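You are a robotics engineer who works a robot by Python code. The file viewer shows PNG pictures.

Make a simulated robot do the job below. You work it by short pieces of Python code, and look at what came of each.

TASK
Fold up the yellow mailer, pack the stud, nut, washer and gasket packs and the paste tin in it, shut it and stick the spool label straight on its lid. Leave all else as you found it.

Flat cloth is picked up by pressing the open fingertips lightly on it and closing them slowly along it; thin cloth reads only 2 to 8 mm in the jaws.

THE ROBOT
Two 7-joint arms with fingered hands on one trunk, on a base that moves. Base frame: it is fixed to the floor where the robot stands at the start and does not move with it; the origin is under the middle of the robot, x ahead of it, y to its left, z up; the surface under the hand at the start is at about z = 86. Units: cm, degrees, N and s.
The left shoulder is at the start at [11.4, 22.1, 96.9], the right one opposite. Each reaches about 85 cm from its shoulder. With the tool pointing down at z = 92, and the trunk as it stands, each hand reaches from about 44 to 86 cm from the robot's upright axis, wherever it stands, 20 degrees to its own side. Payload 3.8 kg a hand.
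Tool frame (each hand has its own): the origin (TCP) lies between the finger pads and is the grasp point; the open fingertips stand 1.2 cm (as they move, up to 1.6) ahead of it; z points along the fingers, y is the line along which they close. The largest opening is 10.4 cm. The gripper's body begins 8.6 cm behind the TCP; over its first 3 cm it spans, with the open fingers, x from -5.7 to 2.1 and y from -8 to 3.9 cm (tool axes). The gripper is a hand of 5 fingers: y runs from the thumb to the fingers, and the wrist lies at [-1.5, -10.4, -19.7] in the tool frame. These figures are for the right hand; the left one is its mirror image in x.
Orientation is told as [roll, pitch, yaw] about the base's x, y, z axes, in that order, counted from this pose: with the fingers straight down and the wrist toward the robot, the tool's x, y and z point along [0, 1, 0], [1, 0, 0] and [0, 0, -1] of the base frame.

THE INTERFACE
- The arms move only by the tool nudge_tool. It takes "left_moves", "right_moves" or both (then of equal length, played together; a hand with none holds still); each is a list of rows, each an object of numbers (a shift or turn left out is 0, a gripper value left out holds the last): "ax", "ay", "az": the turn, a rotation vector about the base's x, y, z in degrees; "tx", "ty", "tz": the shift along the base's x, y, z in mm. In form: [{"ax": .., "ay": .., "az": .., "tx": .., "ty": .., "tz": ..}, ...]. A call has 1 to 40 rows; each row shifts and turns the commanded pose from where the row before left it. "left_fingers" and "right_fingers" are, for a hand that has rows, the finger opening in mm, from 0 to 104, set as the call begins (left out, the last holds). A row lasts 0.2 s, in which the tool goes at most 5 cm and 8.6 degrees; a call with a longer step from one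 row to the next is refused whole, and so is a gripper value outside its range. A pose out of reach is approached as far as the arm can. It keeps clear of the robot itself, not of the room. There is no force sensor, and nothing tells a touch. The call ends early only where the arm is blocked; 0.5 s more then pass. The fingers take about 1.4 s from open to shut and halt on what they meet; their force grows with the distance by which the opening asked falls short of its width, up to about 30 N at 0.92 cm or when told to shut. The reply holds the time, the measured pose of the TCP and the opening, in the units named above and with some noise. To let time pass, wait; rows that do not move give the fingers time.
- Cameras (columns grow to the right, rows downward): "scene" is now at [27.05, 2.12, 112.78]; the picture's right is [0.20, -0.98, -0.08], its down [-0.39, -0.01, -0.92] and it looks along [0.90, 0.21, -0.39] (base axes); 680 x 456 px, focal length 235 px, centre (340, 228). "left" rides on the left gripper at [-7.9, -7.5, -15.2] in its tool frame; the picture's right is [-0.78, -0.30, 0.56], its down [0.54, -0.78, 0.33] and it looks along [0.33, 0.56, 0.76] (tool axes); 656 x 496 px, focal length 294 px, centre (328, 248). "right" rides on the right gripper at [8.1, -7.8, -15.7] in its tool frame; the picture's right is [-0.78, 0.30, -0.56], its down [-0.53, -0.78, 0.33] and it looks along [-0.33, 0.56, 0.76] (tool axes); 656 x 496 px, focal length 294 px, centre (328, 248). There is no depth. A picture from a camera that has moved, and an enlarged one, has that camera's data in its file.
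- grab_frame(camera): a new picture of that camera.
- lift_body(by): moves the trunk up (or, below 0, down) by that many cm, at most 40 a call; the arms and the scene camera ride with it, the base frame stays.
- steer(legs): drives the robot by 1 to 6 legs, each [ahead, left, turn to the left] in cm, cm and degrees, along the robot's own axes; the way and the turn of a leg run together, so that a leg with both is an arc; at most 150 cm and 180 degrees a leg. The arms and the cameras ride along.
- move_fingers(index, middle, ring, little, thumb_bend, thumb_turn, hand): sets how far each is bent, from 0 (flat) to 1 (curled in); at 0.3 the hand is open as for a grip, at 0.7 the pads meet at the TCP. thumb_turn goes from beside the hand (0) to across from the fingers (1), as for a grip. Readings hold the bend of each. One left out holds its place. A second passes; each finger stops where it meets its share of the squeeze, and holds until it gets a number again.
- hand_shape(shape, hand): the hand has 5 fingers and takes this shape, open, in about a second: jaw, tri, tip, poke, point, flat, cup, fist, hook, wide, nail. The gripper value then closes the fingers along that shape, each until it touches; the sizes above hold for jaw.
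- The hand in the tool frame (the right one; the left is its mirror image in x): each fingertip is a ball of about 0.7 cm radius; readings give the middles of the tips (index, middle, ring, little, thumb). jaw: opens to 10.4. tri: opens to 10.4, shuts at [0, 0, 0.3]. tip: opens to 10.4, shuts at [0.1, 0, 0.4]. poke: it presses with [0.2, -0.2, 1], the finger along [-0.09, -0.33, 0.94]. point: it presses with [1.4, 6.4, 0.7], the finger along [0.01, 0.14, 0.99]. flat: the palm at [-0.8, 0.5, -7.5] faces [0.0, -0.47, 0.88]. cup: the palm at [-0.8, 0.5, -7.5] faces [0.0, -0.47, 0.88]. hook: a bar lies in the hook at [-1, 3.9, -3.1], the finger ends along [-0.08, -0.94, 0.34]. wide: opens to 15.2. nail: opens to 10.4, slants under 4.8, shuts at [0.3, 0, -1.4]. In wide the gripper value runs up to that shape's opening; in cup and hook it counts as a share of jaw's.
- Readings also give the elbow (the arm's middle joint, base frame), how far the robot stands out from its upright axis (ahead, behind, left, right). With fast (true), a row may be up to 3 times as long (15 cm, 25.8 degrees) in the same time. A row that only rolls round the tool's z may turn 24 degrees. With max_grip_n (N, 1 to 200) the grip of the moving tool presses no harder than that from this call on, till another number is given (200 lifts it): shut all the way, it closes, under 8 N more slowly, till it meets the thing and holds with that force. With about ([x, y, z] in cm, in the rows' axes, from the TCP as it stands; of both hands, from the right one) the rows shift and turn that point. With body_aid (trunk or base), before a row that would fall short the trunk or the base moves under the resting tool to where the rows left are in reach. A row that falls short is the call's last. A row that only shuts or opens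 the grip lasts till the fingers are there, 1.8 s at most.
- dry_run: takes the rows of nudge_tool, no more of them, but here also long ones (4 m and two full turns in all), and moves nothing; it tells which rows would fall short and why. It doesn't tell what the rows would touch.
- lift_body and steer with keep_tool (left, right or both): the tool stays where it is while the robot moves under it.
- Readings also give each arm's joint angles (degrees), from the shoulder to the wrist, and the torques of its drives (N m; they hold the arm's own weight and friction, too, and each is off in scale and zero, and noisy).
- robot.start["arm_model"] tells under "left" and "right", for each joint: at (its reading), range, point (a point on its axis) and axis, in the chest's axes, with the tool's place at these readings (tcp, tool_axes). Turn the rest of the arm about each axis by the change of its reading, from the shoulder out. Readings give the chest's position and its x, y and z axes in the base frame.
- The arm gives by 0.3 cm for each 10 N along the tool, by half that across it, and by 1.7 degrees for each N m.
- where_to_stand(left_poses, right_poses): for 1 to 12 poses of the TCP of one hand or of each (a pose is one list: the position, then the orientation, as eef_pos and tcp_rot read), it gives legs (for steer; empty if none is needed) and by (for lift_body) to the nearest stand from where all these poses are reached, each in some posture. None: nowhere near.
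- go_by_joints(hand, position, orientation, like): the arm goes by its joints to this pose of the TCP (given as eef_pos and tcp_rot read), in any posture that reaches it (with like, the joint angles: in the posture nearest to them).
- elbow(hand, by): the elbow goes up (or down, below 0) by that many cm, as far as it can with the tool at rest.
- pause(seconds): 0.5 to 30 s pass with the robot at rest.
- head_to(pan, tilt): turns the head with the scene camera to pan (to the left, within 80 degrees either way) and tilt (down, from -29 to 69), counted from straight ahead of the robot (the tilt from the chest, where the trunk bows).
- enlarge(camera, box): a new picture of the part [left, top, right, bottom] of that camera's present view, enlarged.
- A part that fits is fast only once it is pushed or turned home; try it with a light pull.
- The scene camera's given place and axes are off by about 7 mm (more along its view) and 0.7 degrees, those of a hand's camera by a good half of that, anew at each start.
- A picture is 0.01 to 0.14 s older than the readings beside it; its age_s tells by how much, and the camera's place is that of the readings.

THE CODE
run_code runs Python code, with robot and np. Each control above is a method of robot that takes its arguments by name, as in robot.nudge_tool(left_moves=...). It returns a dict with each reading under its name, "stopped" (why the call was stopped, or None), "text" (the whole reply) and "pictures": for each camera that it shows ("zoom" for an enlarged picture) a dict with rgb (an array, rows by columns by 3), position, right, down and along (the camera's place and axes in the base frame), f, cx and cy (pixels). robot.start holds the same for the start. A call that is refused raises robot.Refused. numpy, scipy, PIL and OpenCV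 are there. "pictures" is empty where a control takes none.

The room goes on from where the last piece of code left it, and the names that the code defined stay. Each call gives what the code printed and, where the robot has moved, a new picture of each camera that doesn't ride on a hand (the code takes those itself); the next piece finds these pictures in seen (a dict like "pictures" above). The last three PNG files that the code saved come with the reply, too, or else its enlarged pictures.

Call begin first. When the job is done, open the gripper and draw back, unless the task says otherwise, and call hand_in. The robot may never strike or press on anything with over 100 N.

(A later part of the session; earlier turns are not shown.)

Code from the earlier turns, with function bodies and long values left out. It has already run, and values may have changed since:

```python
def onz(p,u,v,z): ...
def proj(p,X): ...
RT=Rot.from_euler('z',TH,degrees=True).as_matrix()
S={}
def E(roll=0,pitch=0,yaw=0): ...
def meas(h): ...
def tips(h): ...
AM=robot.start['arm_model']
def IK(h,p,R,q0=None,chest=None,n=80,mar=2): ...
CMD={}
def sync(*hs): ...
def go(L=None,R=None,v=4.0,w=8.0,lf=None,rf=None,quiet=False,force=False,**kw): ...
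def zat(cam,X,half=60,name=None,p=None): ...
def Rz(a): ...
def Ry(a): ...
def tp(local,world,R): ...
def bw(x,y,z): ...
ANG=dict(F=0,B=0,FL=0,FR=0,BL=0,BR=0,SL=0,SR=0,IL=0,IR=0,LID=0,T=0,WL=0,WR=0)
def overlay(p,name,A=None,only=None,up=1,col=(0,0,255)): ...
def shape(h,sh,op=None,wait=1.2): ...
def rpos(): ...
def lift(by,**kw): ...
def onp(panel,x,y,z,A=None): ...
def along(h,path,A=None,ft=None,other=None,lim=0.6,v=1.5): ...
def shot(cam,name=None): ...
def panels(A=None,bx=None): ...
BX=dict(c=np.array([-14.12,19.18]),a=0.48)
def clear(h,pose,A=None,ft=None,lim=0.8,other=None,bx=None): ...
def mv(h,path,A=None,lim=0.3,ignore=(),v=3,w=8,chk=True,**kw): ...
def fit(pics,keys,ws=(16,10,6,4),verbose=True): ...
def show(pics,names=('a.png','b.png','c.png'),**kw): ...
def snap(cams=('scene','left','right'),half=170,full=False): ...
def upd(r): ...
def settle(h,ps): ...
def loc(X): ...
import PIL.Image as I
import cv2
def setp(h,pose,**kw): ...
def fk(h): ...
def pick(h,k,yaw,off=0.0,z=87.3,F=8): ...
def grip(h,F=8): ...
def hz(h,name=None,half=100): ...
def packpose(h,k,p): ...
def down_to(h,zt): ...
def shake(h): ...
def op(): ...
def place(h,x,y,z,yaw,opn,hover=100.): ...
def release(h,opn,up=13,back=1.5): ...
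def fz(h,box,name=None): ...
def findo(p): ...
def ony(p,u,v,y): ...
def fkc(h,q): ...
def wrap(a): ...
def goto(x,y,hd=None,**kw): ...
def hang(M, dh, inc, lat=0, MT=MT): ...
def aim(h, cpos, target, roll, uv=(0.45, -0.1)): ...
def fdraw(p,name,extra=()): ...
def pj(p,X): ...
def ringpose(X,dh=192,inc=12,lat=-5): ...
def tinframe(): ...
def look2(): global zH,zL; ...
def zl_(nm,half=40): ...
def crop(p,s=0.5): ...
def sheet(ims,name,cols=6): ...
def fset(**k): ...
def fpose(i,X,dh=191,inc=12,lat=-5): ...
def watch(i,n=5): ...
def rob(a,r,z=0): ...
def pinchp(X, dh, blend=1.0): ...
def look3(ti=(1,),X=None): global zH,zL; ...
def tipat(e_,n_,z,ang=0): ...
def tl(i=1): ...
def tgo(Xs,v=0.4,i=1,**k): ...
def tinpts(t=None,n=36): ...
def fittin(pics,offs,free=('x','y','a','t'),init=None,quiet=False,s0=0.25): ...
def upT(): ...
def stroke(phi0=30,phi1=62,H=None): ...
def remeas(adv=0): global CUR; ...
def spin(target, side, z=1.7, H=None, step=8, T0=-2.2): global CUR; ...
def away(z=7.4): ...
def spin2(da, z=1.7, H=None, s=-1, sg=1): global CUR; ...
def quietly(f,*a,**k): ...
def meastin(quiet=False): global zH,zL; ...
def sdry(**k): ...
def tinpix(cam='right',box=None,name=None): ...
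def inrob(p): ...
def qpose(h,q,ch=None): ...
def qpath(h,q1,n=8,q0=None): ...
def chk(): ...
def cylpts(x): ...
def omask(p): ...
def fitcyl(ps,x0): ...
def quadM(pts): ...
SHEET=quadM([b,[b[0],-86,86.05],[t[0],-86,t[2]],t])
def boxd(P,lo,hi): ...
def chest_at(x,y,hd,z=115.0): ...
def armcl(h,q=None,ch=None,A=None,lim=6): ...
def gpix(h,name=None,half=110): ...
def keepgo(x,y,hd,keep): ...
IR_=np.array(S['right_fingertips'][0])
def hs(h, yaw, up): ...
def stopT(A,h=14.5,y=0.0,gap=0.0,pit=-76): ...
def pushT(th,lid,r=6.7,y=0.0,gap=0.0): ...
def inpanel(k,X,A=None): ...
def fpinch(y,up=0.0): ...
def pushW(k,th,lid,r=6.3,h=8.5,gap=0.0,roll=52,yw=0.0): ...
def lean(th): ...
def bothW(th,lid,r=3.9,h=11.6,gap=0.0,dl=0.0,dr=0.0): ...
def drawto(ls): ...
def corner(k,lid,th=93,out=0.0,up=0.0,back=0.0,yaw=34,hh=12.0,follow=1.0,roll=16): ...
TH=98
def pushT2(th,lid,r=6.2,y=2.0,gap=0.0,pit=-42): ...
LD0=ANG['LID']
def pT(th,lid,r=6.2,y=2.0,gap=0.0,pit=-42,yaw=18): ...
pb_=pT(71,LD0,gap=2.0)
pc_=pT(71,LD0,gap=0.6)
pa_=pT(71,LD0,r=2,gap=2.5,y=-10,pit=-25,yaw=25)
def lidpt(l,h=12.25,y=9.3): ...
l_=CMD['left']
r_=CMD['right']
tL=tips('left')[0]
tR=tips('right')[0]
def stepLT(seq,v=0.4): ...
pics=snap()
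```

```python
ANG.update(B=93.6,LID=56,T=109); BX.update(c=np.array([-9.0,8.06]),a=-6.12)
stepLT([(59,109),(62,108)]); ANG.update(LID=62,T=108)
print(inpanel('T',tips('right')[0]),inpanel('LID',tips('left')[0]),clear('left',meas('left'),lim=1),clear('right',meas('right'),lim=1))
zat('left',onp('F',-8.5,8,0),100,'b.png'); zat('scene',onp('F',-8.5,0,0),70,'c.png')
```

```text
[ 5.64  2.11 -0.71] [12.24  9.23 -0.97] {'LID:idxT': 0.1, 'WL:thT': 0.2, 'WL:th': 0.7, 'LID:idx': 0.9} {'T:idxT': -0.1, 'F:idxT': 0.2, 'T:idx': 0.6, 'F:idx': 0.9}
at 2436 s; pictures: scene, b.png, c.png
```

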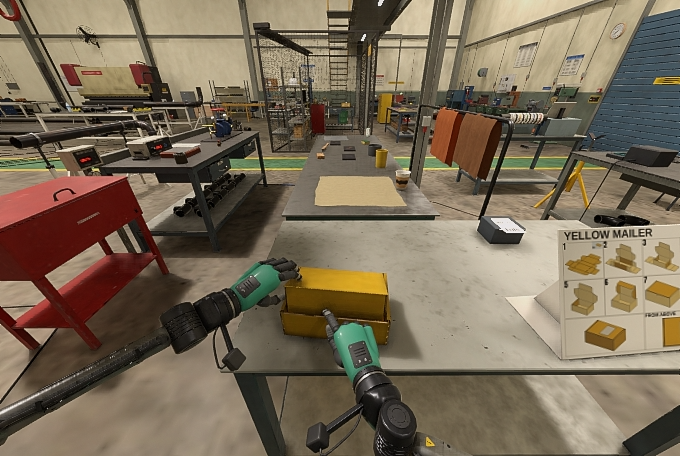

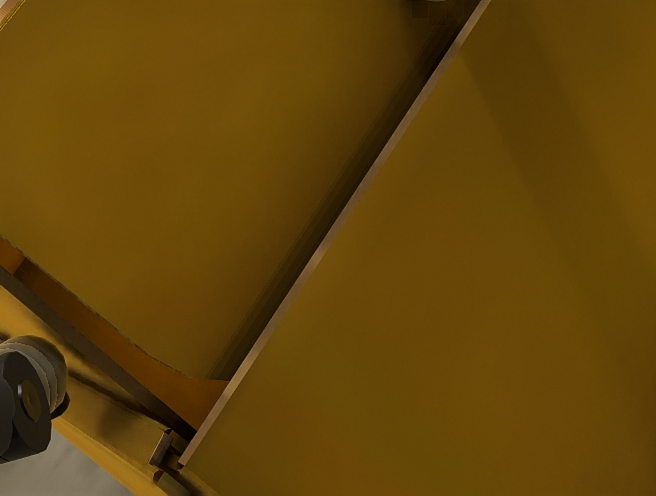

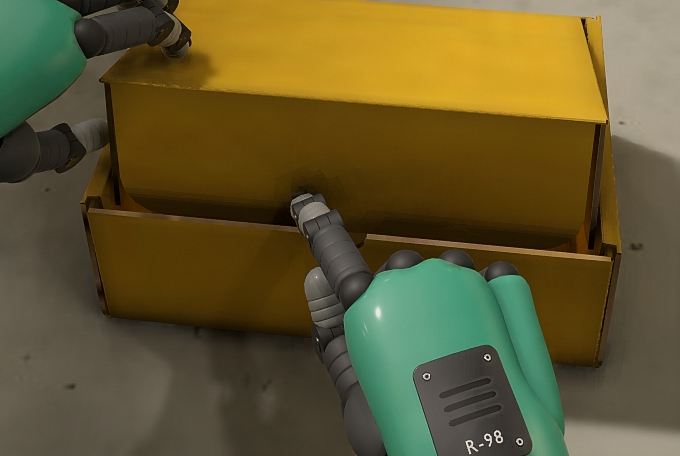

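```python
r_=CMD['right']; nT=-panels()['T'][0][:3,2]
go(R=[(r_[0]+1.0*nT+[0,0,0.2],r_[1]),(r_[0]+2.2*nT+[0,0,1.5],r_[1])],v=0.4,quiet=True); upd(robot.pause(seconds=0.5))
ANG.update(T=102)
def pL(tot,h=13.5,y=-0.5,gap=0.0,pit=5,yaw=30): return tp(IR_,onp('LID',h,y,-0.85-gap,{'LID':tot-(ANG['B']-90)}),E(0,pit,yaw))
tot0=62+ANG['B']-90
PRs=[(r_[0]+2.5*nT+[0,-2,9],E(0,-25,25)),pL(tot0,gap=4),pL(tot0,gap=1.0)]
print(sdry(R=PRs+[pL(80),pL(91)]),along('right',PRs,other=CMD['left'],lim=1.5))
mv('right',PRs,v=2,w=5); upd(robot.pause(seconds=0.5)); settle('right',PRs[-1])
pics=snap(); fit(pics,['B','LID'],ws=(8,5,3)); show(pics); print(inpanel('LID',tips('right')[0]),inpanel('LID',tips('left')[0]))
```

```text
every row is in reach (14, {'LID:idxT': (1.0, 13)})
fit [-9.    8.06] -6.12 {'B': 93.8, 'LID': 57.1} res 1.0
[13.43 -0.54 -0.54] [12.19  9.23  0.04]
at 2442 s; pictures: scene, a.png, b.png, c.png
```

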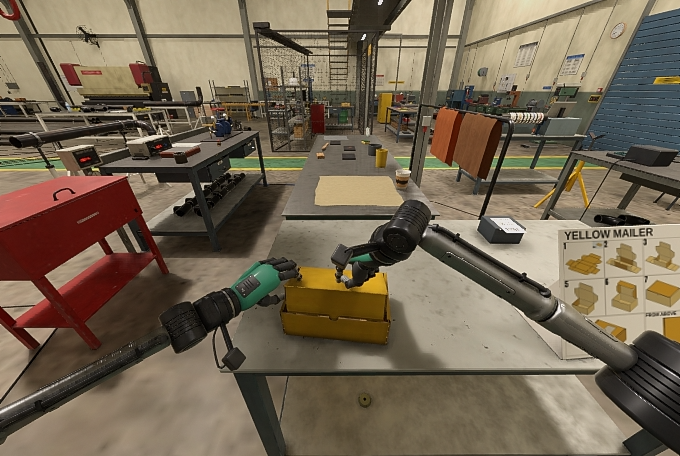

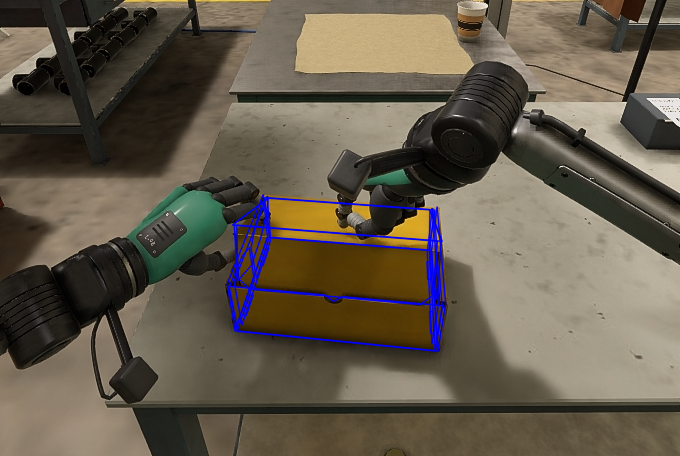

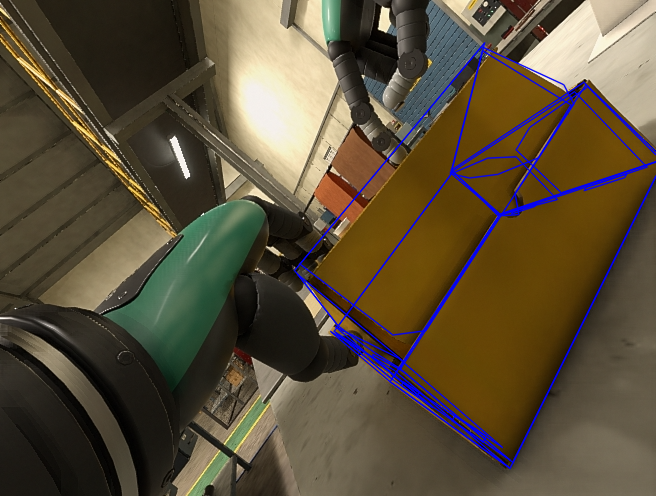

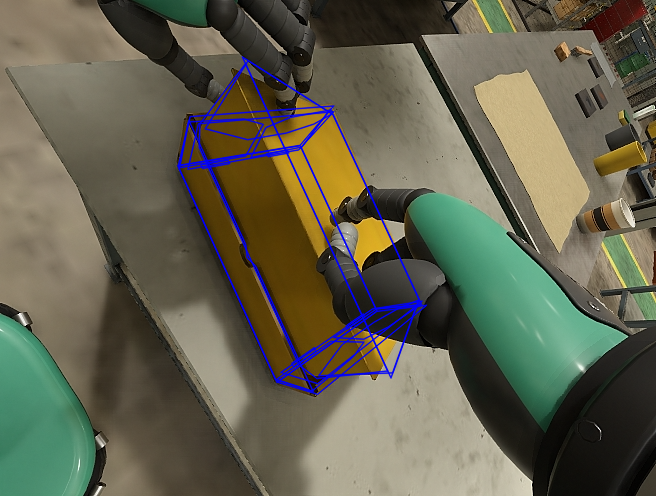

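```python
ANG.update(B=93.6,LID=62,T=102)
go(R=[pL(66),pL(70)],v=0.4,quiet=True)
l_=CMD['left']; oy=Rz(BX['a'])@np.array([0,1.,0])
go(L=[(l_[0]+1.0*oy+[0,0,1.2],l_[1]),(l_[0]+9*oy+[0,0,2],l_[1])],v=1.0,quiet=True)
go(R=[pL(74),pL(78),pL(82)],v=0.4); upd(robot.pause(seconds=0.5))
print(tips('right')[0],inpanel('LID',tips('right')[0],{'LID':82-3.6}))
zat('left',bw(-4,6,94),130,'b.png'); zat('scene',onp('F',-8.5,0,0),75,'c.png')
```

```text
right p [-19.28   3.67  98.05] eul [ 0.  5. 30.] err [ 0.   -0.14  0.1 ] [0.1 0.2 0.2] open 0.0 q [ 53.  36. -57. 112.  46. -80.  32.]
[-14.57   7.96  97.47] [13.49 -0.69 -0.86]
at 2449 s; pictures: scene, b.png, c.png
```

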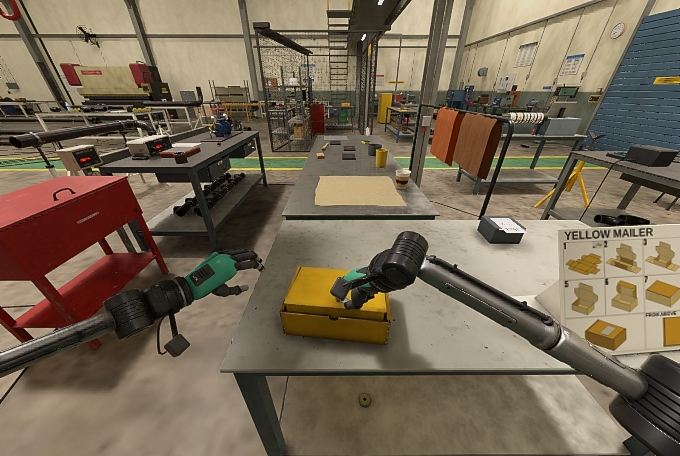

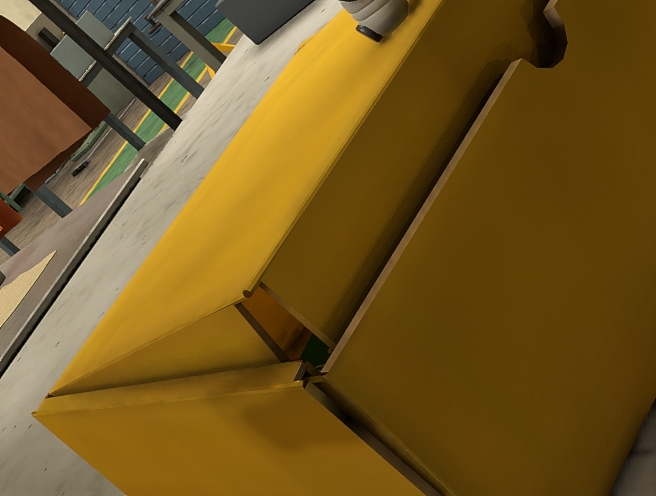

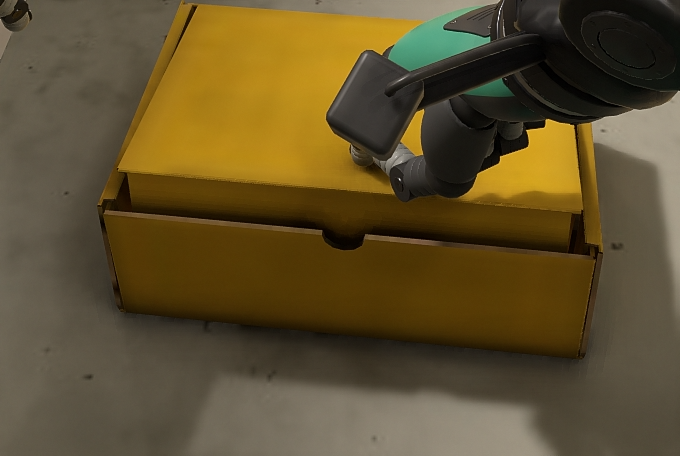

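```python
go(R=[pL(85),pL(88),pL(90)],v=0.3); upd(robot.pause(seconds=0.5))
print(tips('right')[0],S['right_bend'],inpanel('LID',tips('right')[0],{'LID':90-3.6}))
zat('left',bw(-4,6,94),130,'b.png'); zat('scene',onp('F',-8.5,0,0),75,'c.png')
```

```text
right p [-19.56   3.73  96.2 ] eul [ 0.  5. 30.] err [-0.03 -0.1   0.12] [ 0.1 -0.1  0.3] open 9.59 q [ 51.  36. -58. 112.  44. -78.  32.]
[-14.92   8.03  95.71] [0.29, 1.0, 1.0, 1.0, 0.98, 0.87] [13.6  -0.66 -0.98]
at 2452 s; pictures: scene, b.png, c.png
```

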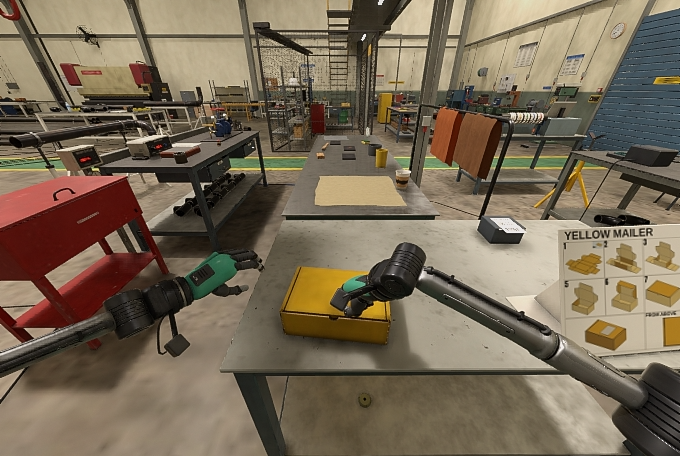

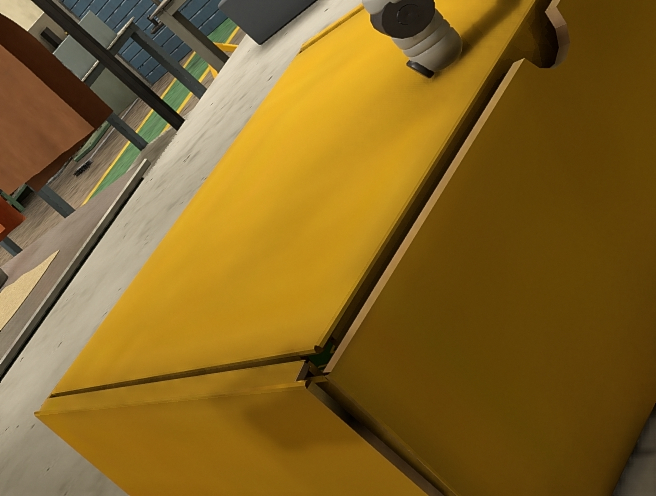

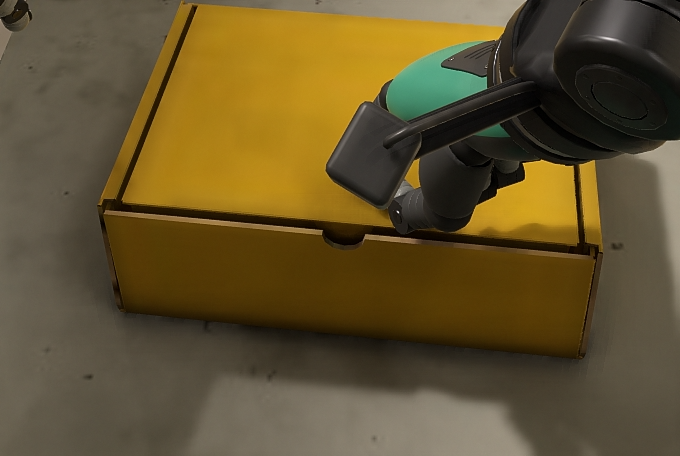

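```python
r_=CMD['right']
go(R=[(r_[0]+[0,0,-0.35],r_[1])],v=0.15); upd(robot.pause(seconds=0.6))
print(tips('right')[0],S['right_bend'])
zat('left',bw(-4,6,94),130,'a.png')
go(R=[(r_[0]+[0,0,1.0],r_[1])],v=0.2,quiet=True); go(R=[(r_[0]+[-3,-8,8],r_[1])],v=2,quiet=True); upd(robot.pause(seconds=3))
zat('left',bw(-4,6,94),130,'b.png'); zat('scene',onp('F',-8.5,0,0),75,'c.png')
```

```text
right p [-19.66   3.79  96.  ] eul [ 0.  5. 30.] err [-0.13 -0.04  0.27] [ 0.1 -0.2  0.3] open 0.0 q [ 51.  36. -58. 112.  44. -77.  32.]
[-14.94   8.12  95.43] [0.29, 1.0, 1.0, 1.0, 0.98, 0.87]
at 2459 s; pictures: scene, a.png, b.png, c.png
```

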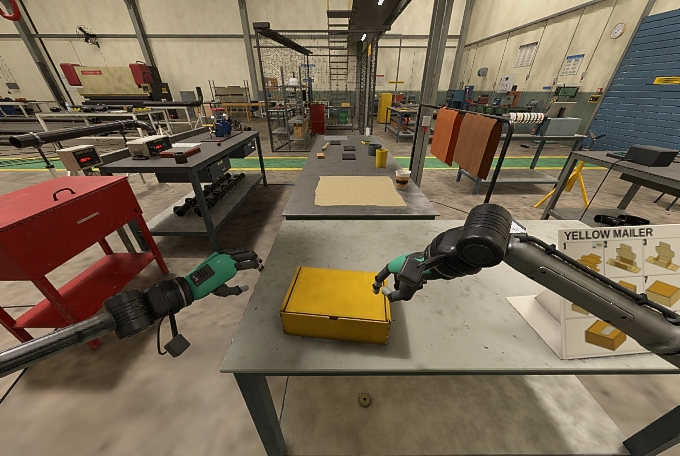

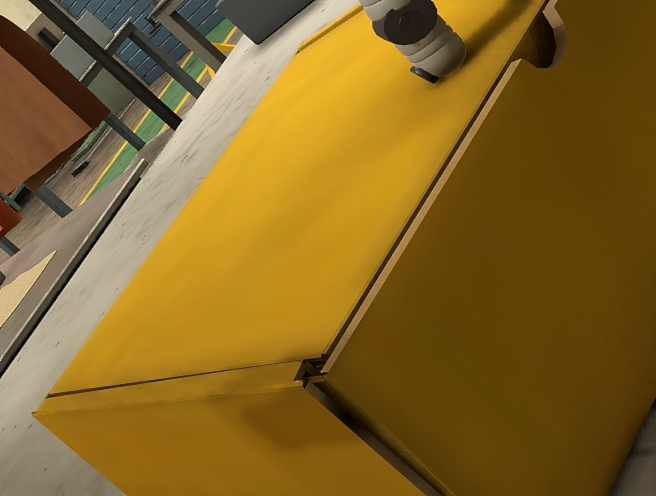

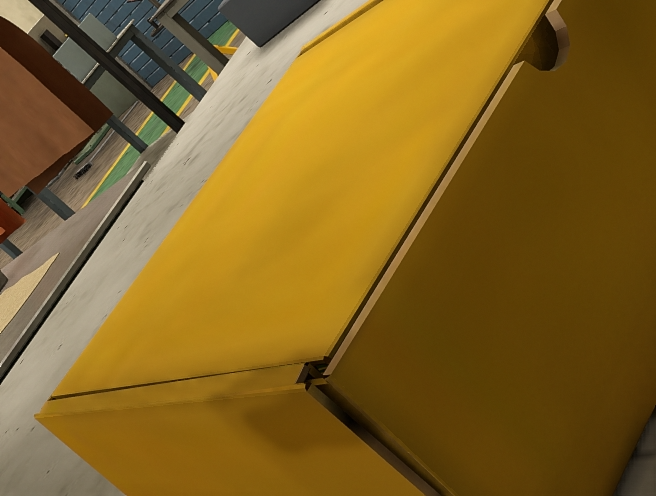

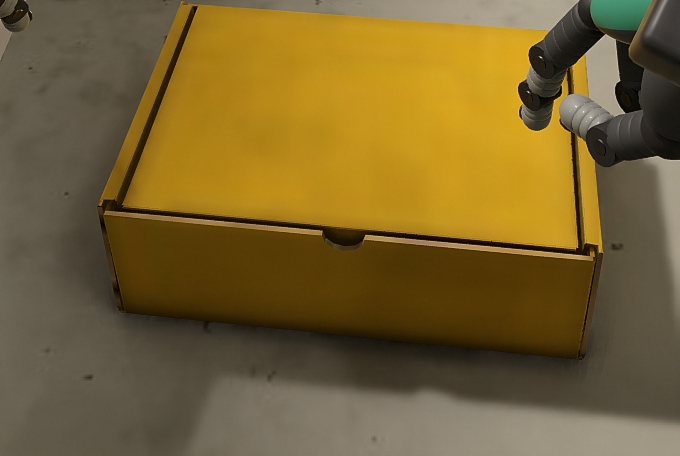

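```python
go(L=[(np.array([-22,30,106.]),E(0,-10,-20))],R=[(np.array([-22,-12,106.]),E(0,0,10))],v=3,w=7,quiet=True); upd(robot.pause(seconds=0.5))
ANG.update(B=91.5,LID=88.7,T=89,WL=89,WR=89)
ps_=zat('scene',bw(0,0,94),75,'a.png'); pl_=zat('left',bw(0,0,94),170,'b.png'); pr_=zat('right',bw(0,0,94),170,'c.png')
def PU(psi,al=0.0):
    z=np.array([1.,0,0]); y=np.array([0,0,-1.]); return Ry(al)@Rz(psi)@np.c_[np.cross(y,z),y,z]
def postures2(h,poses,ch,n=60,seed=0):
    rs=np.random.RandomState(seed);rg=np.array(AM[h]['range']);out=[]
    for i in range(n):
        q=np.r_[rs.uniform(0,130),rs.uniform(0,80),rs.uniform(-100,30),rs.uniform(40,130),rs.uniform(-150,150),rs.uniform(-100,100),rs.uniform(-150,150)]
        qs=[];ok=True
        for p,R in poses:
            q2,e=IK(h,p,R,q,chest=ch)
            if e>0.1 or (qs and abs(q2-q).max()>60): ok=False;break
            q=q2;qs.append(q)
        if ok: out.append((round(min(np.minimum(q-rg[:,0],rg[:,1]-q).min() for q in qs)),qs[0].round(),qs[-1].round(),qpose(h,qs[0],ch)[2][3].round()))
    return sorted(out,key=lambda t:-t[0])
G0=np.array([23.4,-58.7,93.2])
for b in [(5,-140,90),(-10,-138,75),(20,-140,100)]:
    ch=chest_at(*b,z=120)
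    o=postures2('right',[(G0,PU(38)),(G0+[-1,0,4],PU(38,20)),(G0+[-3,-10,12],PU(45,20))],ch,n=30); print(b,len(o))
    for t in o[:5]: print('  ',t)
```

```text
(5, -140, 90) 0
(-10, -138, 75) 0
(20, -140, 100) 0
at 2462 s; pictures: scene, a.png, b.png, c.png
```

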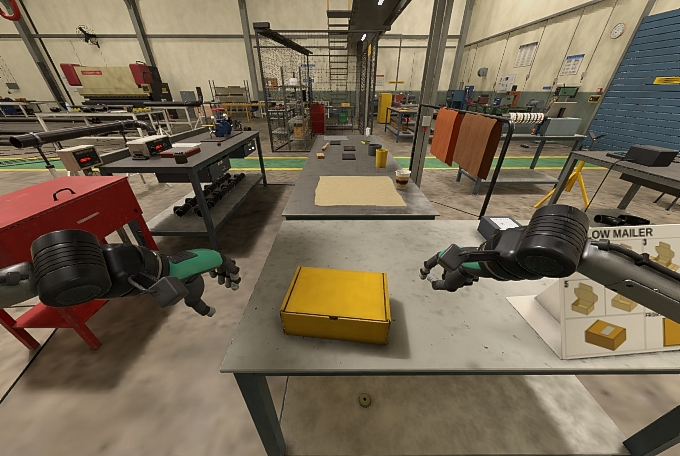

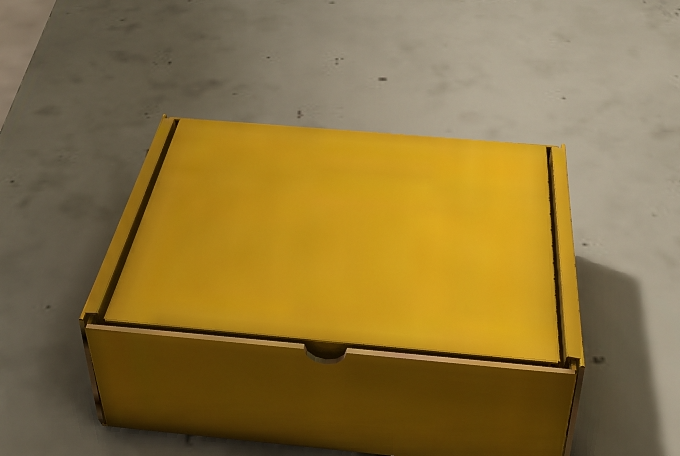

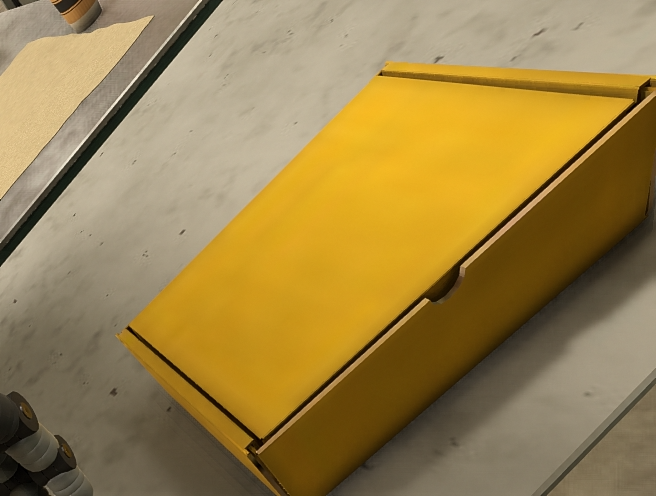

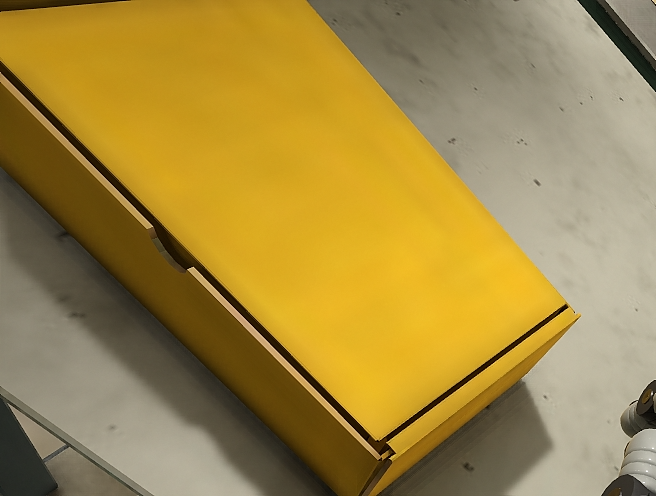

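```python
LIDC=np.array([onz(ps_,u,v,94.8) for u,v in [(180,119),(546,144),(559,361),(105,319)]]); print(LIDC.round(2),LIDC.mean(0))
for i in range(4):
    d=LIDC[(i+1)%4]-LIDC[i]; print(np.linalg.norm(d).round(2),np.degrees(np.arctan2(d[1],d[0])).round(2))
for b in [(5,-143,135),(-8,-143,125),(15,-143,145)]:
    ch=chest_at(*b,z=118)
    o=postures2('right',[(G0,PU(38)),(G0+[-1,0,4],PU(38,20)),(G0+[-3,-10,12],PU(45,20))],ch,n=40); print(b,len(o))
    for t in o[:6]: print('  ',t)
ch=chest_at(-72,-14,25,z=122)
GP=np.array([-14,6.5,98.5])
o=postures2('right',[(GP,Rz(-6)@PU(38,20)),(GP+[-6,-4,-2],Rz(-6)@PU(38,15))],ch,n=40); print(len(o))
for t in o[:8]: print('  ',t)
```

```text
[[  0.23  18.76  94.8 ]
 [ -2.15  -4.68  94.8 ]
 [-18.33  -2.82  94.8 ]
 [-15.78  20.41  94.8 ]] [-9.    7.92 94.8 ]
23.55 -95.8
16.29 173.46
23.37 83.73
16.1 -5.88
(5, -143, 135) 31
   (25, array([ 59.,  64., -68.,  60.,  28., -84., -79.]), array([ 59.,  92., -57., 105.,  51., -90., -71.]), array([ 25., -96., 111.]))
   (24, array([ 74.,  65., -93.,  60.,  39., -80., -74.]), array([ 85.,  92., -82., 105.,  50., -91., -72.]), array([ 25., -96., 114.]))
   (24, array([ 75.,  65., -94.,  60.,  39., -80., -74.]), array([ 86.,  92., -83., 105.,  50., -91., -72.]), array([ 25., -96., 114.]))
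   (23, array([  93.,   62., -124.,   60.,   52.,  -75.,  -69.]), array([ 116.,   92., -112.,  105.,   50.,  -92.,  -72.]), array([ 23., -95., 117.]))
   (19, array([ 42.,  17.,  36.,  60., 123.,  72.,  58.]), array([ 43.,   4.,  41., 105., 135.,  96.,  31.]), array([  10., -102.,   99.]))
   (18, array([ 40.,  56., -32.,  60.,   9., -87., -90.]), array([ -4.,  81.,  14., 105.,  42., -97., -78.]), array([ 24., -98., 106.]))
(-8, -143, 125) 28
   (36, array([ 44.,  54., -34.,  54.,   8., -76., -97.]), array([ 12., 100., -16., 100.,  59., -74., -79.]), array([  17., -101.,  106.]))
   (36, array([ 46.,  55., -38.,  53.,  10., -76., -96.]), array([ 14.,  99., -17., 100.,  58., -75., -79.]), array([  17., -101.,  107.]))
   (34, array([ 62.,  61., -71.,  54.,  28., -73., -87.]), array([ 62.,  93., -60., 100.,  53., -81., -83.]), array([  18., -100.,  111.]))
   (34, array([ 73.,  62., -91.,  53.,  37., -70., -83.]), array([ 83.,  92., -80., 100.,  52., -81., -83.]), array([ 18., -99., 113.]))
   (34, array([ 77.,  62., -97.,  54.,  40., -69., -82.]), array([ 89.,  92., -85., 100.,  52., -81., -84.]), array([ 18., -99., 114.]))
   (33, array([  86.,   61., -114.,   53.,   48.,  -66.,  -78.]), array([ 107.,   92., -103.,  100.,   51.,  -82.,  -84.]), array([ 17., -99., 116.]))
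(15, -143, 145) 31
   (22, array([ 37.,  60., -32.,  61.,  12., -93., -84.]), array([ 10., 105., -17., 105.,  62., -86., -58.]), array([ 28., -95., 107.]))
   (19, array([ 55.,  67., -65.,  61.,  30., -89., -75.]), array([ 56.,  94., -54., 105.,  52., -96., -64.]), array([ 28., -94., 111.]))
   (18, array([ 68.,  68., -85.,  61.,  38., -87., -71.]), array([ 77.,  93., -74., 105.,  51., -97., -65.]), array([ 28., -93., 113.]))
   (18, array([ 73.,  68., -92.,  61.,  41., -86., -70.]), array([ 84.,  93., -80., 105.,  51., -97., -65.]), array([ 28., -93., 114.]))
   (17, array([ 40.,  19.,  38.,  61., 121.,  78.,  63.]), array([ 42.,   6.,  41., 105., 131.,  98.,  38.]), array([  14., -101.,   99.]))
   (16, array([ 48.,  12.,  52.,  61., 105.,  70.,  59.]), array([ 55.,  -7.,  53., 105., 116.,  85.,  29.]), array([  10., -102.,  101.]))
20
   (23, array([  55.,   34.,  -63.,  104.,   38.,  -72., -119.]), array([  48.,   42.,  -66.,  121.,   26.,  -74., -110.]), array([-32., -35., 108.]))
   (23, array([  64.,   37.,  -73.,  104.,   43.,  -68., -114.]), array([  58.,   44.,  -77.,  121.,   29.,  -71., -104.]), array([-31., -36., 112.]))
   (23, array([  36.,   19.,  -38.,  104.,   24.,  -83., -137.]), array([  24.,   27.,  -41.,  121.,   15.,  -82., -131.]), array([-38., -31., 100.]))
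   (23, array([  96.,   36., -110.,  104.,   54.,  -50.,  -96.]), array([  94.,   41., -114.,  121.,   36.,  -58.,  -82.]), array([-29., -35., 123.]))
   (23, array([  29.,    9.,  -29.,  104.,   15.,  -86., -147.]), array([  15.,   16.,  -32.,  121.,    8.,  -85., -144.]), array([-42., -28.,  98.]))
   (23, array([  88.,   38., -101.,  104.,   52.,  -55., -100.]), array([  85.,   44., -105.,  121.,   35.,  -62.,  -87.]), array([-29., -35., 121.]))
   (23, array([  34.,   17.,  -36.,  104.,   22.,  -84., -139.]), array([  22.,   25.,  -39.,  121.,   14.,  -83., -134.]), array([-39., -31., 100.]))
   (23, array([  50.,   31.,  -56.,  104.,   35.,  -75., -123.]), array([  42.,   39.,  -60.,  121.,   24.,  -76., -115.]), array([-33., -35., 106.]))
at 2462 s; pictures: none, as the robot has not moved
```

```python
goto(-95,8,0)
go(L=[(rob(48,-22,110),E(0,0,0))],R=[(rob(48,22,110),E(0,0,0))],v=4,w=8,quiet=True)
upd(robot.head_to(pan=-45,tilt=30))
print(S['stands out'])
goto(-95,-80,None); goto(-95,-160,None)
upd(robot.head_to(pan=0,tilt=30))
goto(-95,-160,None)
```

```text
None [] (array([-65.58,   8.16]), -0.2)
None [] (array([-63.94, -21.35]), -0.3)
DRY: left hand would fall short: row 13, 14, 15, 16, 17, 18, 19 (row 13: the arm would meet the other arm; short by 2.1 cm and 2.0 degrees; no clear posture reaches the last pose from here; it does with the base 0.0 cm ahead and -20.0 to the left; with body_aid the robot looks for a place from which the rows are in reach)
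right hand would fall short: row 2, 3, 4, 5, 6, 7, 8, 9, 10, 11, 12, 13, 14, 15, 16, 17, 18, 19 (row 2: joint 4 at its end (1 is at the shoulder); short by 1.6 cm and 2.0 degrees; another posture of the arm reaches the last pose; with body_aid the robot looks for a place from which the rows are in reach)
left fingertips at the last pose, as now bent (base frame): [[51.5, 67.1, 109.9], [51.4, 68.8, 109.9], [51.3, 70.5, 110.2], [51.3, 71.9, 111.5], [45.6, 67.2, 109.9]]
right fingertips at the last pose, as now bent (base frame): [[58.5, 25.6, 110.2], [51.7, 22.5, 115.9], [51.6, 21.1, 116.4], [51.7, 19.8, 116.8], [55.2, 25.7, 112.8]]
Traceback (most recent call last):
  File "code320", line 3, in <module>
    go(L=[(rob(48,-22,110),E(0,0,0))],R=[(rob(48,22,110),E(0,0,0))],v=4,w=8,quiet=True)
    ~~^^^^^^^^^^^^^^^^^^^^^^^^^^^^^^^^^^^^^^^^^^^^^^^^^^^^^^^^^^^^^^^^^^^^^^^^^^^^^^^^^
  File "code13", line 27, in go
    print('DRY:',d['text']);raise Stop()
                            ^^^^^^^^^^^^
Stop
at 2468 s; pictures: scene
```

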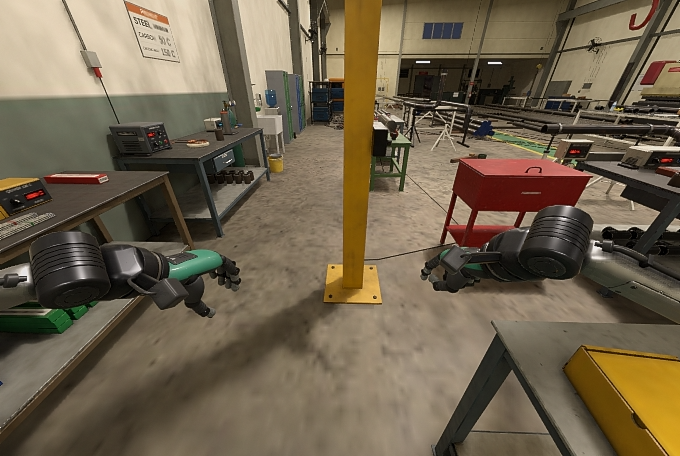

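```python
print(TH, np.degrees(np.arctan2(RT[1,0],RT[0,0])), S['robot x, y, heading'])
import types,builtins
used={}
for n_,f_ in list(globals().items()):
    if isinstance(f_,types.FunctionType) and f_.__globals__ is globals():
        def names(co):
            s_=set(i_.argval for i_ in __import__('dis').get_instructions(co) if i_.opname=='LOAD_GLOBAL')
            for k_ in co.co_consts:
                if isinstance(k_,types.CodeType): s_|=names(k_)
            return s_
        for g_ in names(f_.__code__):
            if g_ in globals() and not isinstance(globals()[g_],(types.FunctionType,types.ModuleType,type)): used.setdefault(g_,[]).append(n_)
for g_,v_ in sorted(used.items()): print(g_,v_[:6])
```

```text
98 5.5 [2.71, 41.45, 97.7]
AM ['FK', 'IK', 'track', 'postures', 'postures2']
ANG ['panels', 'pL', 'fit', 'foldear', 'pushear', 'runside']
BX ['bw', 'panels', 'earpose', 'fit', 'loc', 'sidepose']
CAL ['shot', 'zoom']
CAMA ['aim']
CAMP ['aim']
CAMS ['res']
CMD ['sync', 'mkrows', 'rep', 'go', 'gbj', 'probe']
CUR ['meastin', 'upT', 'remeas', 'spin', 'spin2']
D ['panels']
FK_ ['res']
FLL ['backpose', 'lidpose', 'wingpose', 'ep', 'pushear']
FLR ['ep', 'pushear']
FOOT ['fdraw']
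FT ['corner']
HB ['stroke']
HP ['tgo']
HS ['away', 'spin', 'spin2']
IL_ ['stopT', 'pushW']
IR_ ['pL', 'pT', 'pushT', 'pushW', 'pushT2']
IT ['icorn', 'idraw', 'pick']
JAWL ['pw3', 'runside', 'jawtips']
JAWR ['runside', 'jawtips', 'sp2']
LOG ['upd']
MT ['res']
O ['toT', 'toB']
OBS ['res']
OFH ['meastin']
OFL ['meastin']
OPN ['runroll']
PICS ['grab_all', 'res']
PTL ['pw', 'pw2']
R0 ['E', 'eul', 'F_']
RT ['toT', 'toB', 'camT', 'meas', 'chestT', 'mkrows']
RT_ ['ringpose']
S ['upd', 'meas', 'tips', 'chestT', 'IK', 'rep']
SHEET ['armcl']
STD ['extra']
TB ['chk']
TE ['clear']
TH ['rpos']
THB ['pinchp']
TIN ['tinpts', 'fittin', 'tinframe', 'look3', 'tipat', 'meastin']
Wt ['hang', 'pinchp']
Z0 ['panels', 'loc', 'wallpinch']
base_l ['drawto']
base_r ['drawto']
l_ ['stepLT']
r_ ['stepLT']
ref ['drawto']
robot ['shot', 'zoom', 'go', 'dry', 'gbj', 'shape']
tL ['stepLT']
tR ['stepLT']
zH ['look2', 'look3', 'meastin', 'remeas']
zL ['look2', 'look3', 'meastin', 'remeas']
at 2468 s; pictures: none, as the robot has not moved
```

```python
TH=5.5; sync('left','right'); print(rpos(),armcl('right',lim=25),meas('right')[0])
goto(-90,-21,None)
upd(robot.head_to(pan=-78,tilt=28))
p1_=shot('scene')
im=np.ascontiguousarray(p1_['rgb']).copy()
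for poly in (LIDC,SHEET[1]):
    cv2.polylines(im,[np.round(proj(p1_,poly)*16).astype(np.int32)],True,(255,0,255),1,cv2.LINE_AA,4)
I.fromarray(im).resize((1360,912)).save('a.png')
```

```text
(array([-63.94, -21.35]), 92.2) ({'up:box': 16.1, 'elb:box': 15.1, 'elb:table': 24.0, 'fore:box': 17.6}, array([-16.5,  -6.3, 117.1])) [-45.21  22.75 105.96]
None [] (array([-89.79, -21.1 ]), 92.0)
at 2472 s; pictures: scene, a.png
```

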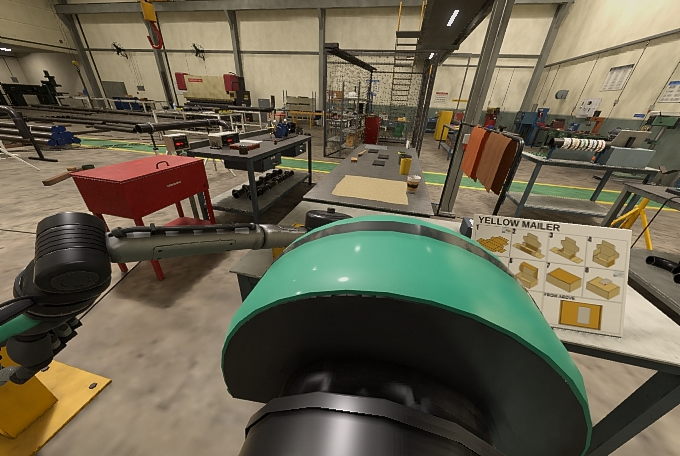

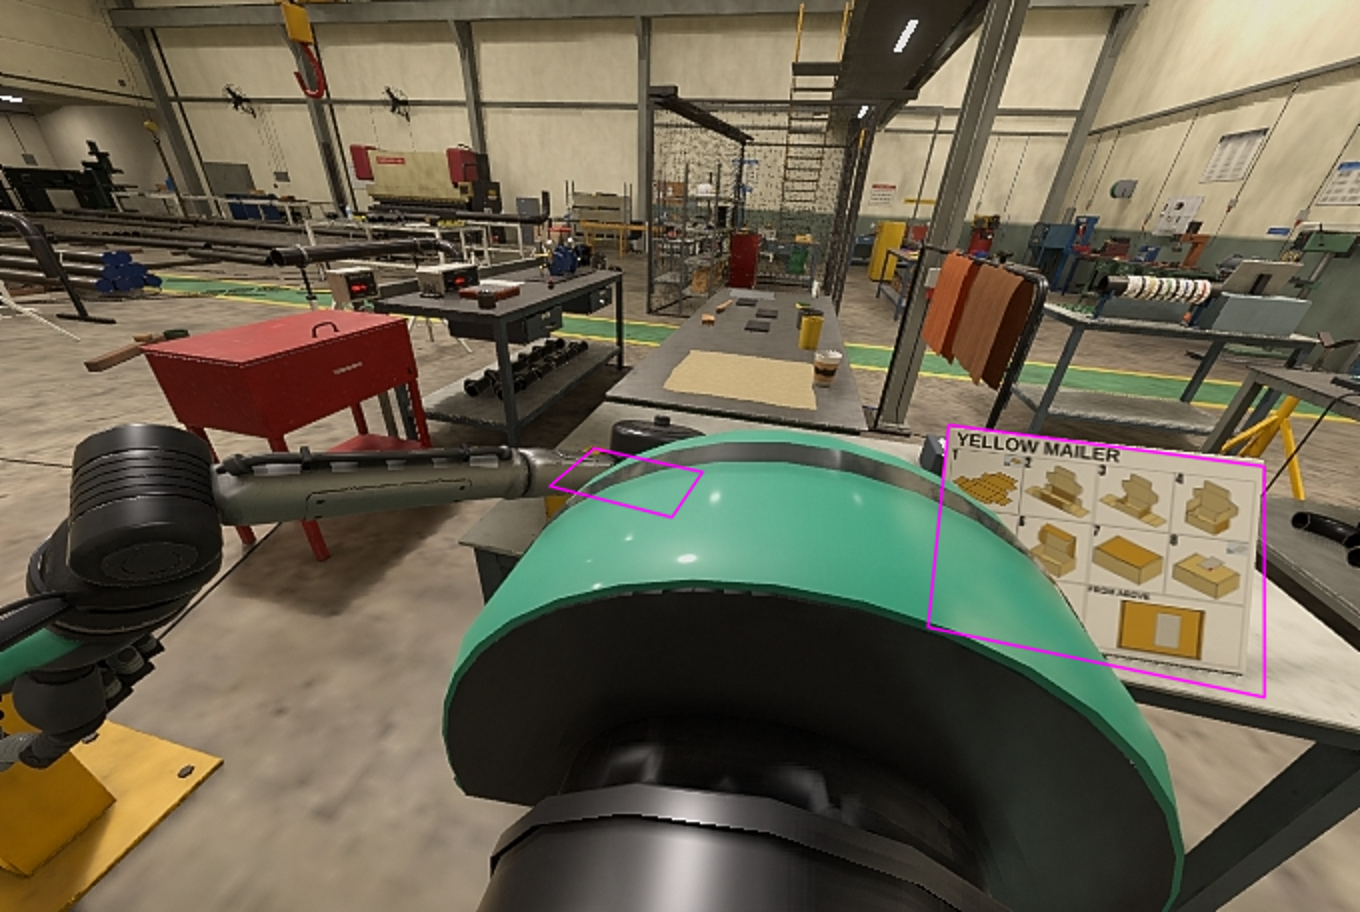

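```python
go(L=[(rob(48,-22,112),Rz(92)@E(0,0,0))],R=[(rob(50,22,112),Rz(92)@E(0,0,0))],v=4,w=8,quiet=True)
upd(robot.head_to(pan=-30,tilt=25))
goto(-92,-90,90)
p1_=zat('scene',bw(0,0,92),57,None)
im=np.ascontiguousarray(p1_['rgb']).copy()
cv2.polylines(im,[np.round(proj(p1_,LIDC)*16).astype(np.int32)],True,(255,0,255),1,cv2.LINE_AA,4); I.fromarray(im).save('a.png')
goto(-92,-165,90); print(S['stands out'])
```

```text
None [] (array([-89.41, -20.87]), 90.1)
None [] (array([-92.11, -89.6 ]), 90.5)
None [] (array([ -92.52, -165.9 ]), 90.3)
[57.4, 35.2, 54.8, 52.5]
at 2484 s; pictures: scene, a.png
```

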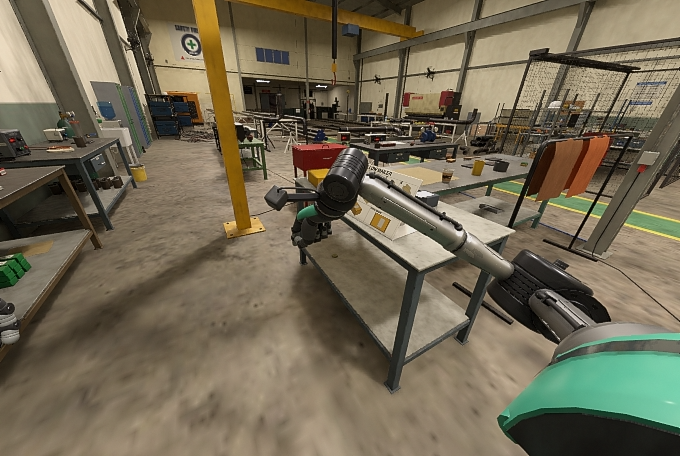

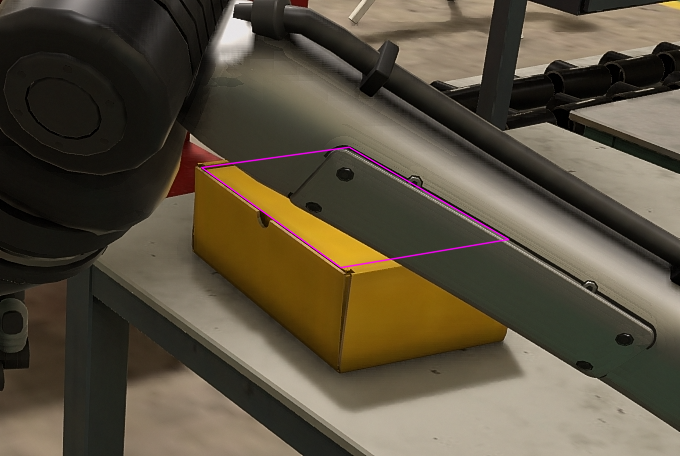

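```python
goto(-6,-166,90); goto(-6,-164,125)
lift(-5)
upd(robot.head_to(pan=-42,tilt=25))
print(meas('right')[0],meas('left')[0])
p1_=zat('scene',[12,-62,97],110,'a.png')
```

```text
None [] (array([  -3.94, -165.9 ]), 90.5)
None [] (array([  -4.11, -165.71]), 125.3)
None [] (array([  -6.01, -164.31]), 125.3)
None [] [  -5.84 -164.41  120.27]
[ -17.21 -110.63  107.04] [ -52.02 -137.71  107.19]
at 2495 s; pictures: scene, a.png
```

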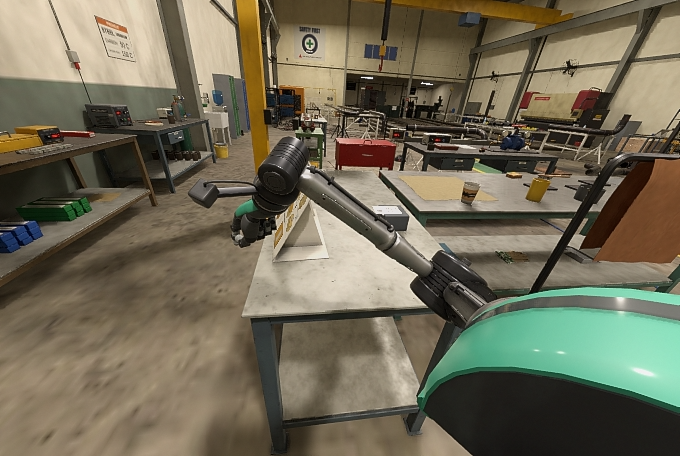

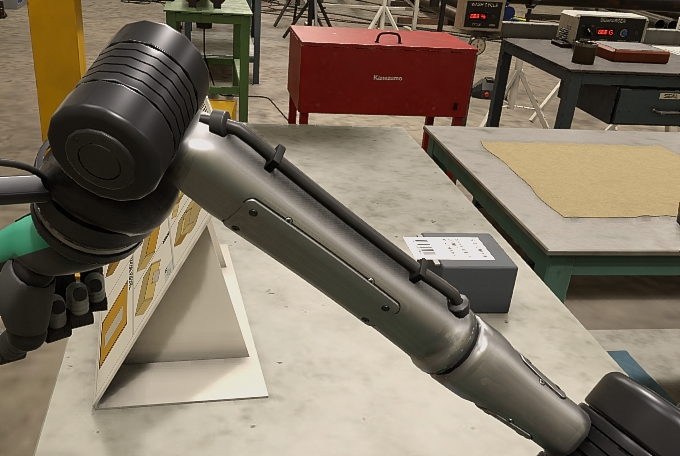

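```python
for uv in [(95,409),(268,396),(249,357),(128,364),(229,245)]: print(uv,onz(p1_,*uv,86.1).round(1))
shape('right','tri',20,1.5)
Ph=(np.array([21,-92,106.]),PU(42))
q,e=IK('right',*Ph,[62,70,-70,70,30,-75,-87]); print(S['right_joint angles'],q.round(),e)
PQ=qpath('right',q,10)
for k,(p,R) in enumerate(PQ):
    qq=np.array(S['right_joint angles'])+(q-np.array(S['right_joint angles']))*(k+1)/10
    print(p.round(1),armcl('right',qq,lim=10))
print(sdry(R=PQ))
```

```text
(95, 409) [-18.2 -85.7  86.1]
(268, 396) [  0.7 -84.   86.1]
(249, 357) [ -1.  -75.9  86.1]
(128, 364) [-15.5 -77.   86.1]
(229, 245) [ -2.4 -42.5  86.1]
[53.7, 47.6, -28.4, 118.6, 48.1, -99.6, 39.9] [ 67.  82. -65.  99.  33. -97. -82.] 0.020663821187383902
[ -14.3 -108.1  105.8] ({}, array([  18.1, -122.3,  109.2]))
[ -11.1 -105.6  104.7] ({}, array([  19.4, -122.4,  110.3]))
[  -7.6 -103.3  104. ] ({}, array([  20.7, -122.5,  111.4]))
[  -3.9 -101.   103.7] ({}, array([  22. , -122.7,  112.4]))
[  0.  -98.8 103.6] ({'hand:sheet': 10.0}, array([  23.3, -123.1,  113.4]))
[  4.1 -96.9 103.8] ({'hand:sheet': 9.1}, array([  24.5, -123.6,  114.4]))
[  8.2 -95.2 104.2] ({'hand:sheet': 9.4}, array([  25.8, -124.1,  115.3]))
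[ 12.4 -93.8 104.8] ({}, array([  27. , -124.8,  116.2]))
[ 16.7 -92.8 105.4] ({}, array([  28.2, -125.6,  117. ]))
[ 21. -92. 106.] ({}, array([  29.4, -126.5,  117.8]))
every row is in reach
at 2501 s; pictures: scene
```

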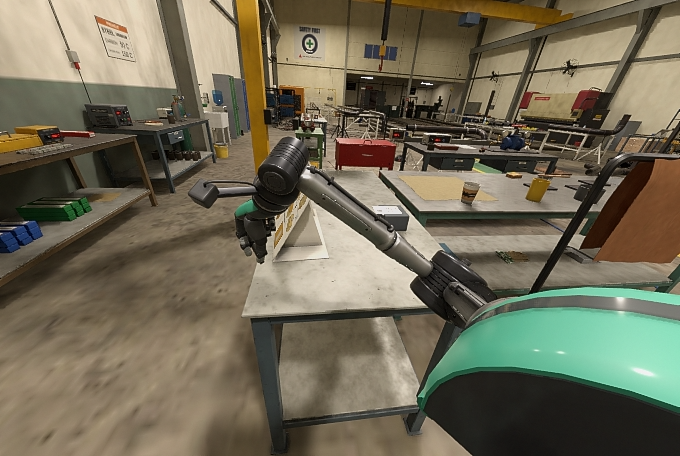

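```python
SHEET=quadM([[-21.96,-43.96,86.05],[-18.2,-85.7,86.05],[1.1,-84,111.1],[-2.65,-42.3,111.1]])
q0_=np.array(S['right_joint angles']); print([armcl('right',q0_+(q-q0_)*k/10,lim=8)[0] for k in range(11)])
go(R=PQ,v=3,w=6); print(armcl('right',lim=12))
goto(-4,-144,None); print(meas('right')[0],armcl('right',lim=12),S['stands out'])
upd(robot.head_to(pan=-48,tilt=25)); upd(robot.pause(seconds=0.5))
pr_=shot('right','a.png'); p1_=zat('scene',[26,-59,93],57,'b.png')
```

```text
[{}, {}, {}, {}, {}, {}, {}, {}, {}, {}, {}]
right p [ 20.97 -91.64 106.02] eul [163.  90.  25.] err [-0.03  0.37  0.01] [ 0.2 -0.4 -0.2] open 1.93 q [ 59.  80. -56.  98.  31. -98. -84.]
({}, array([  29.1, -126.4,  116.9]))
None [] (array([  -4.08, -143.98]), 125.0)
[ 23.08 -71.59 105.93] ({'fore:sheet': 4.1, 'hand:sheet': 3.7, 'hand:disp': 10.6}, array([  31.3, -106.2,  117. ])) [54.5, 36.8, 53.6, 65.3]
at 2511 s; pictures: scene, a.png, b.png
```

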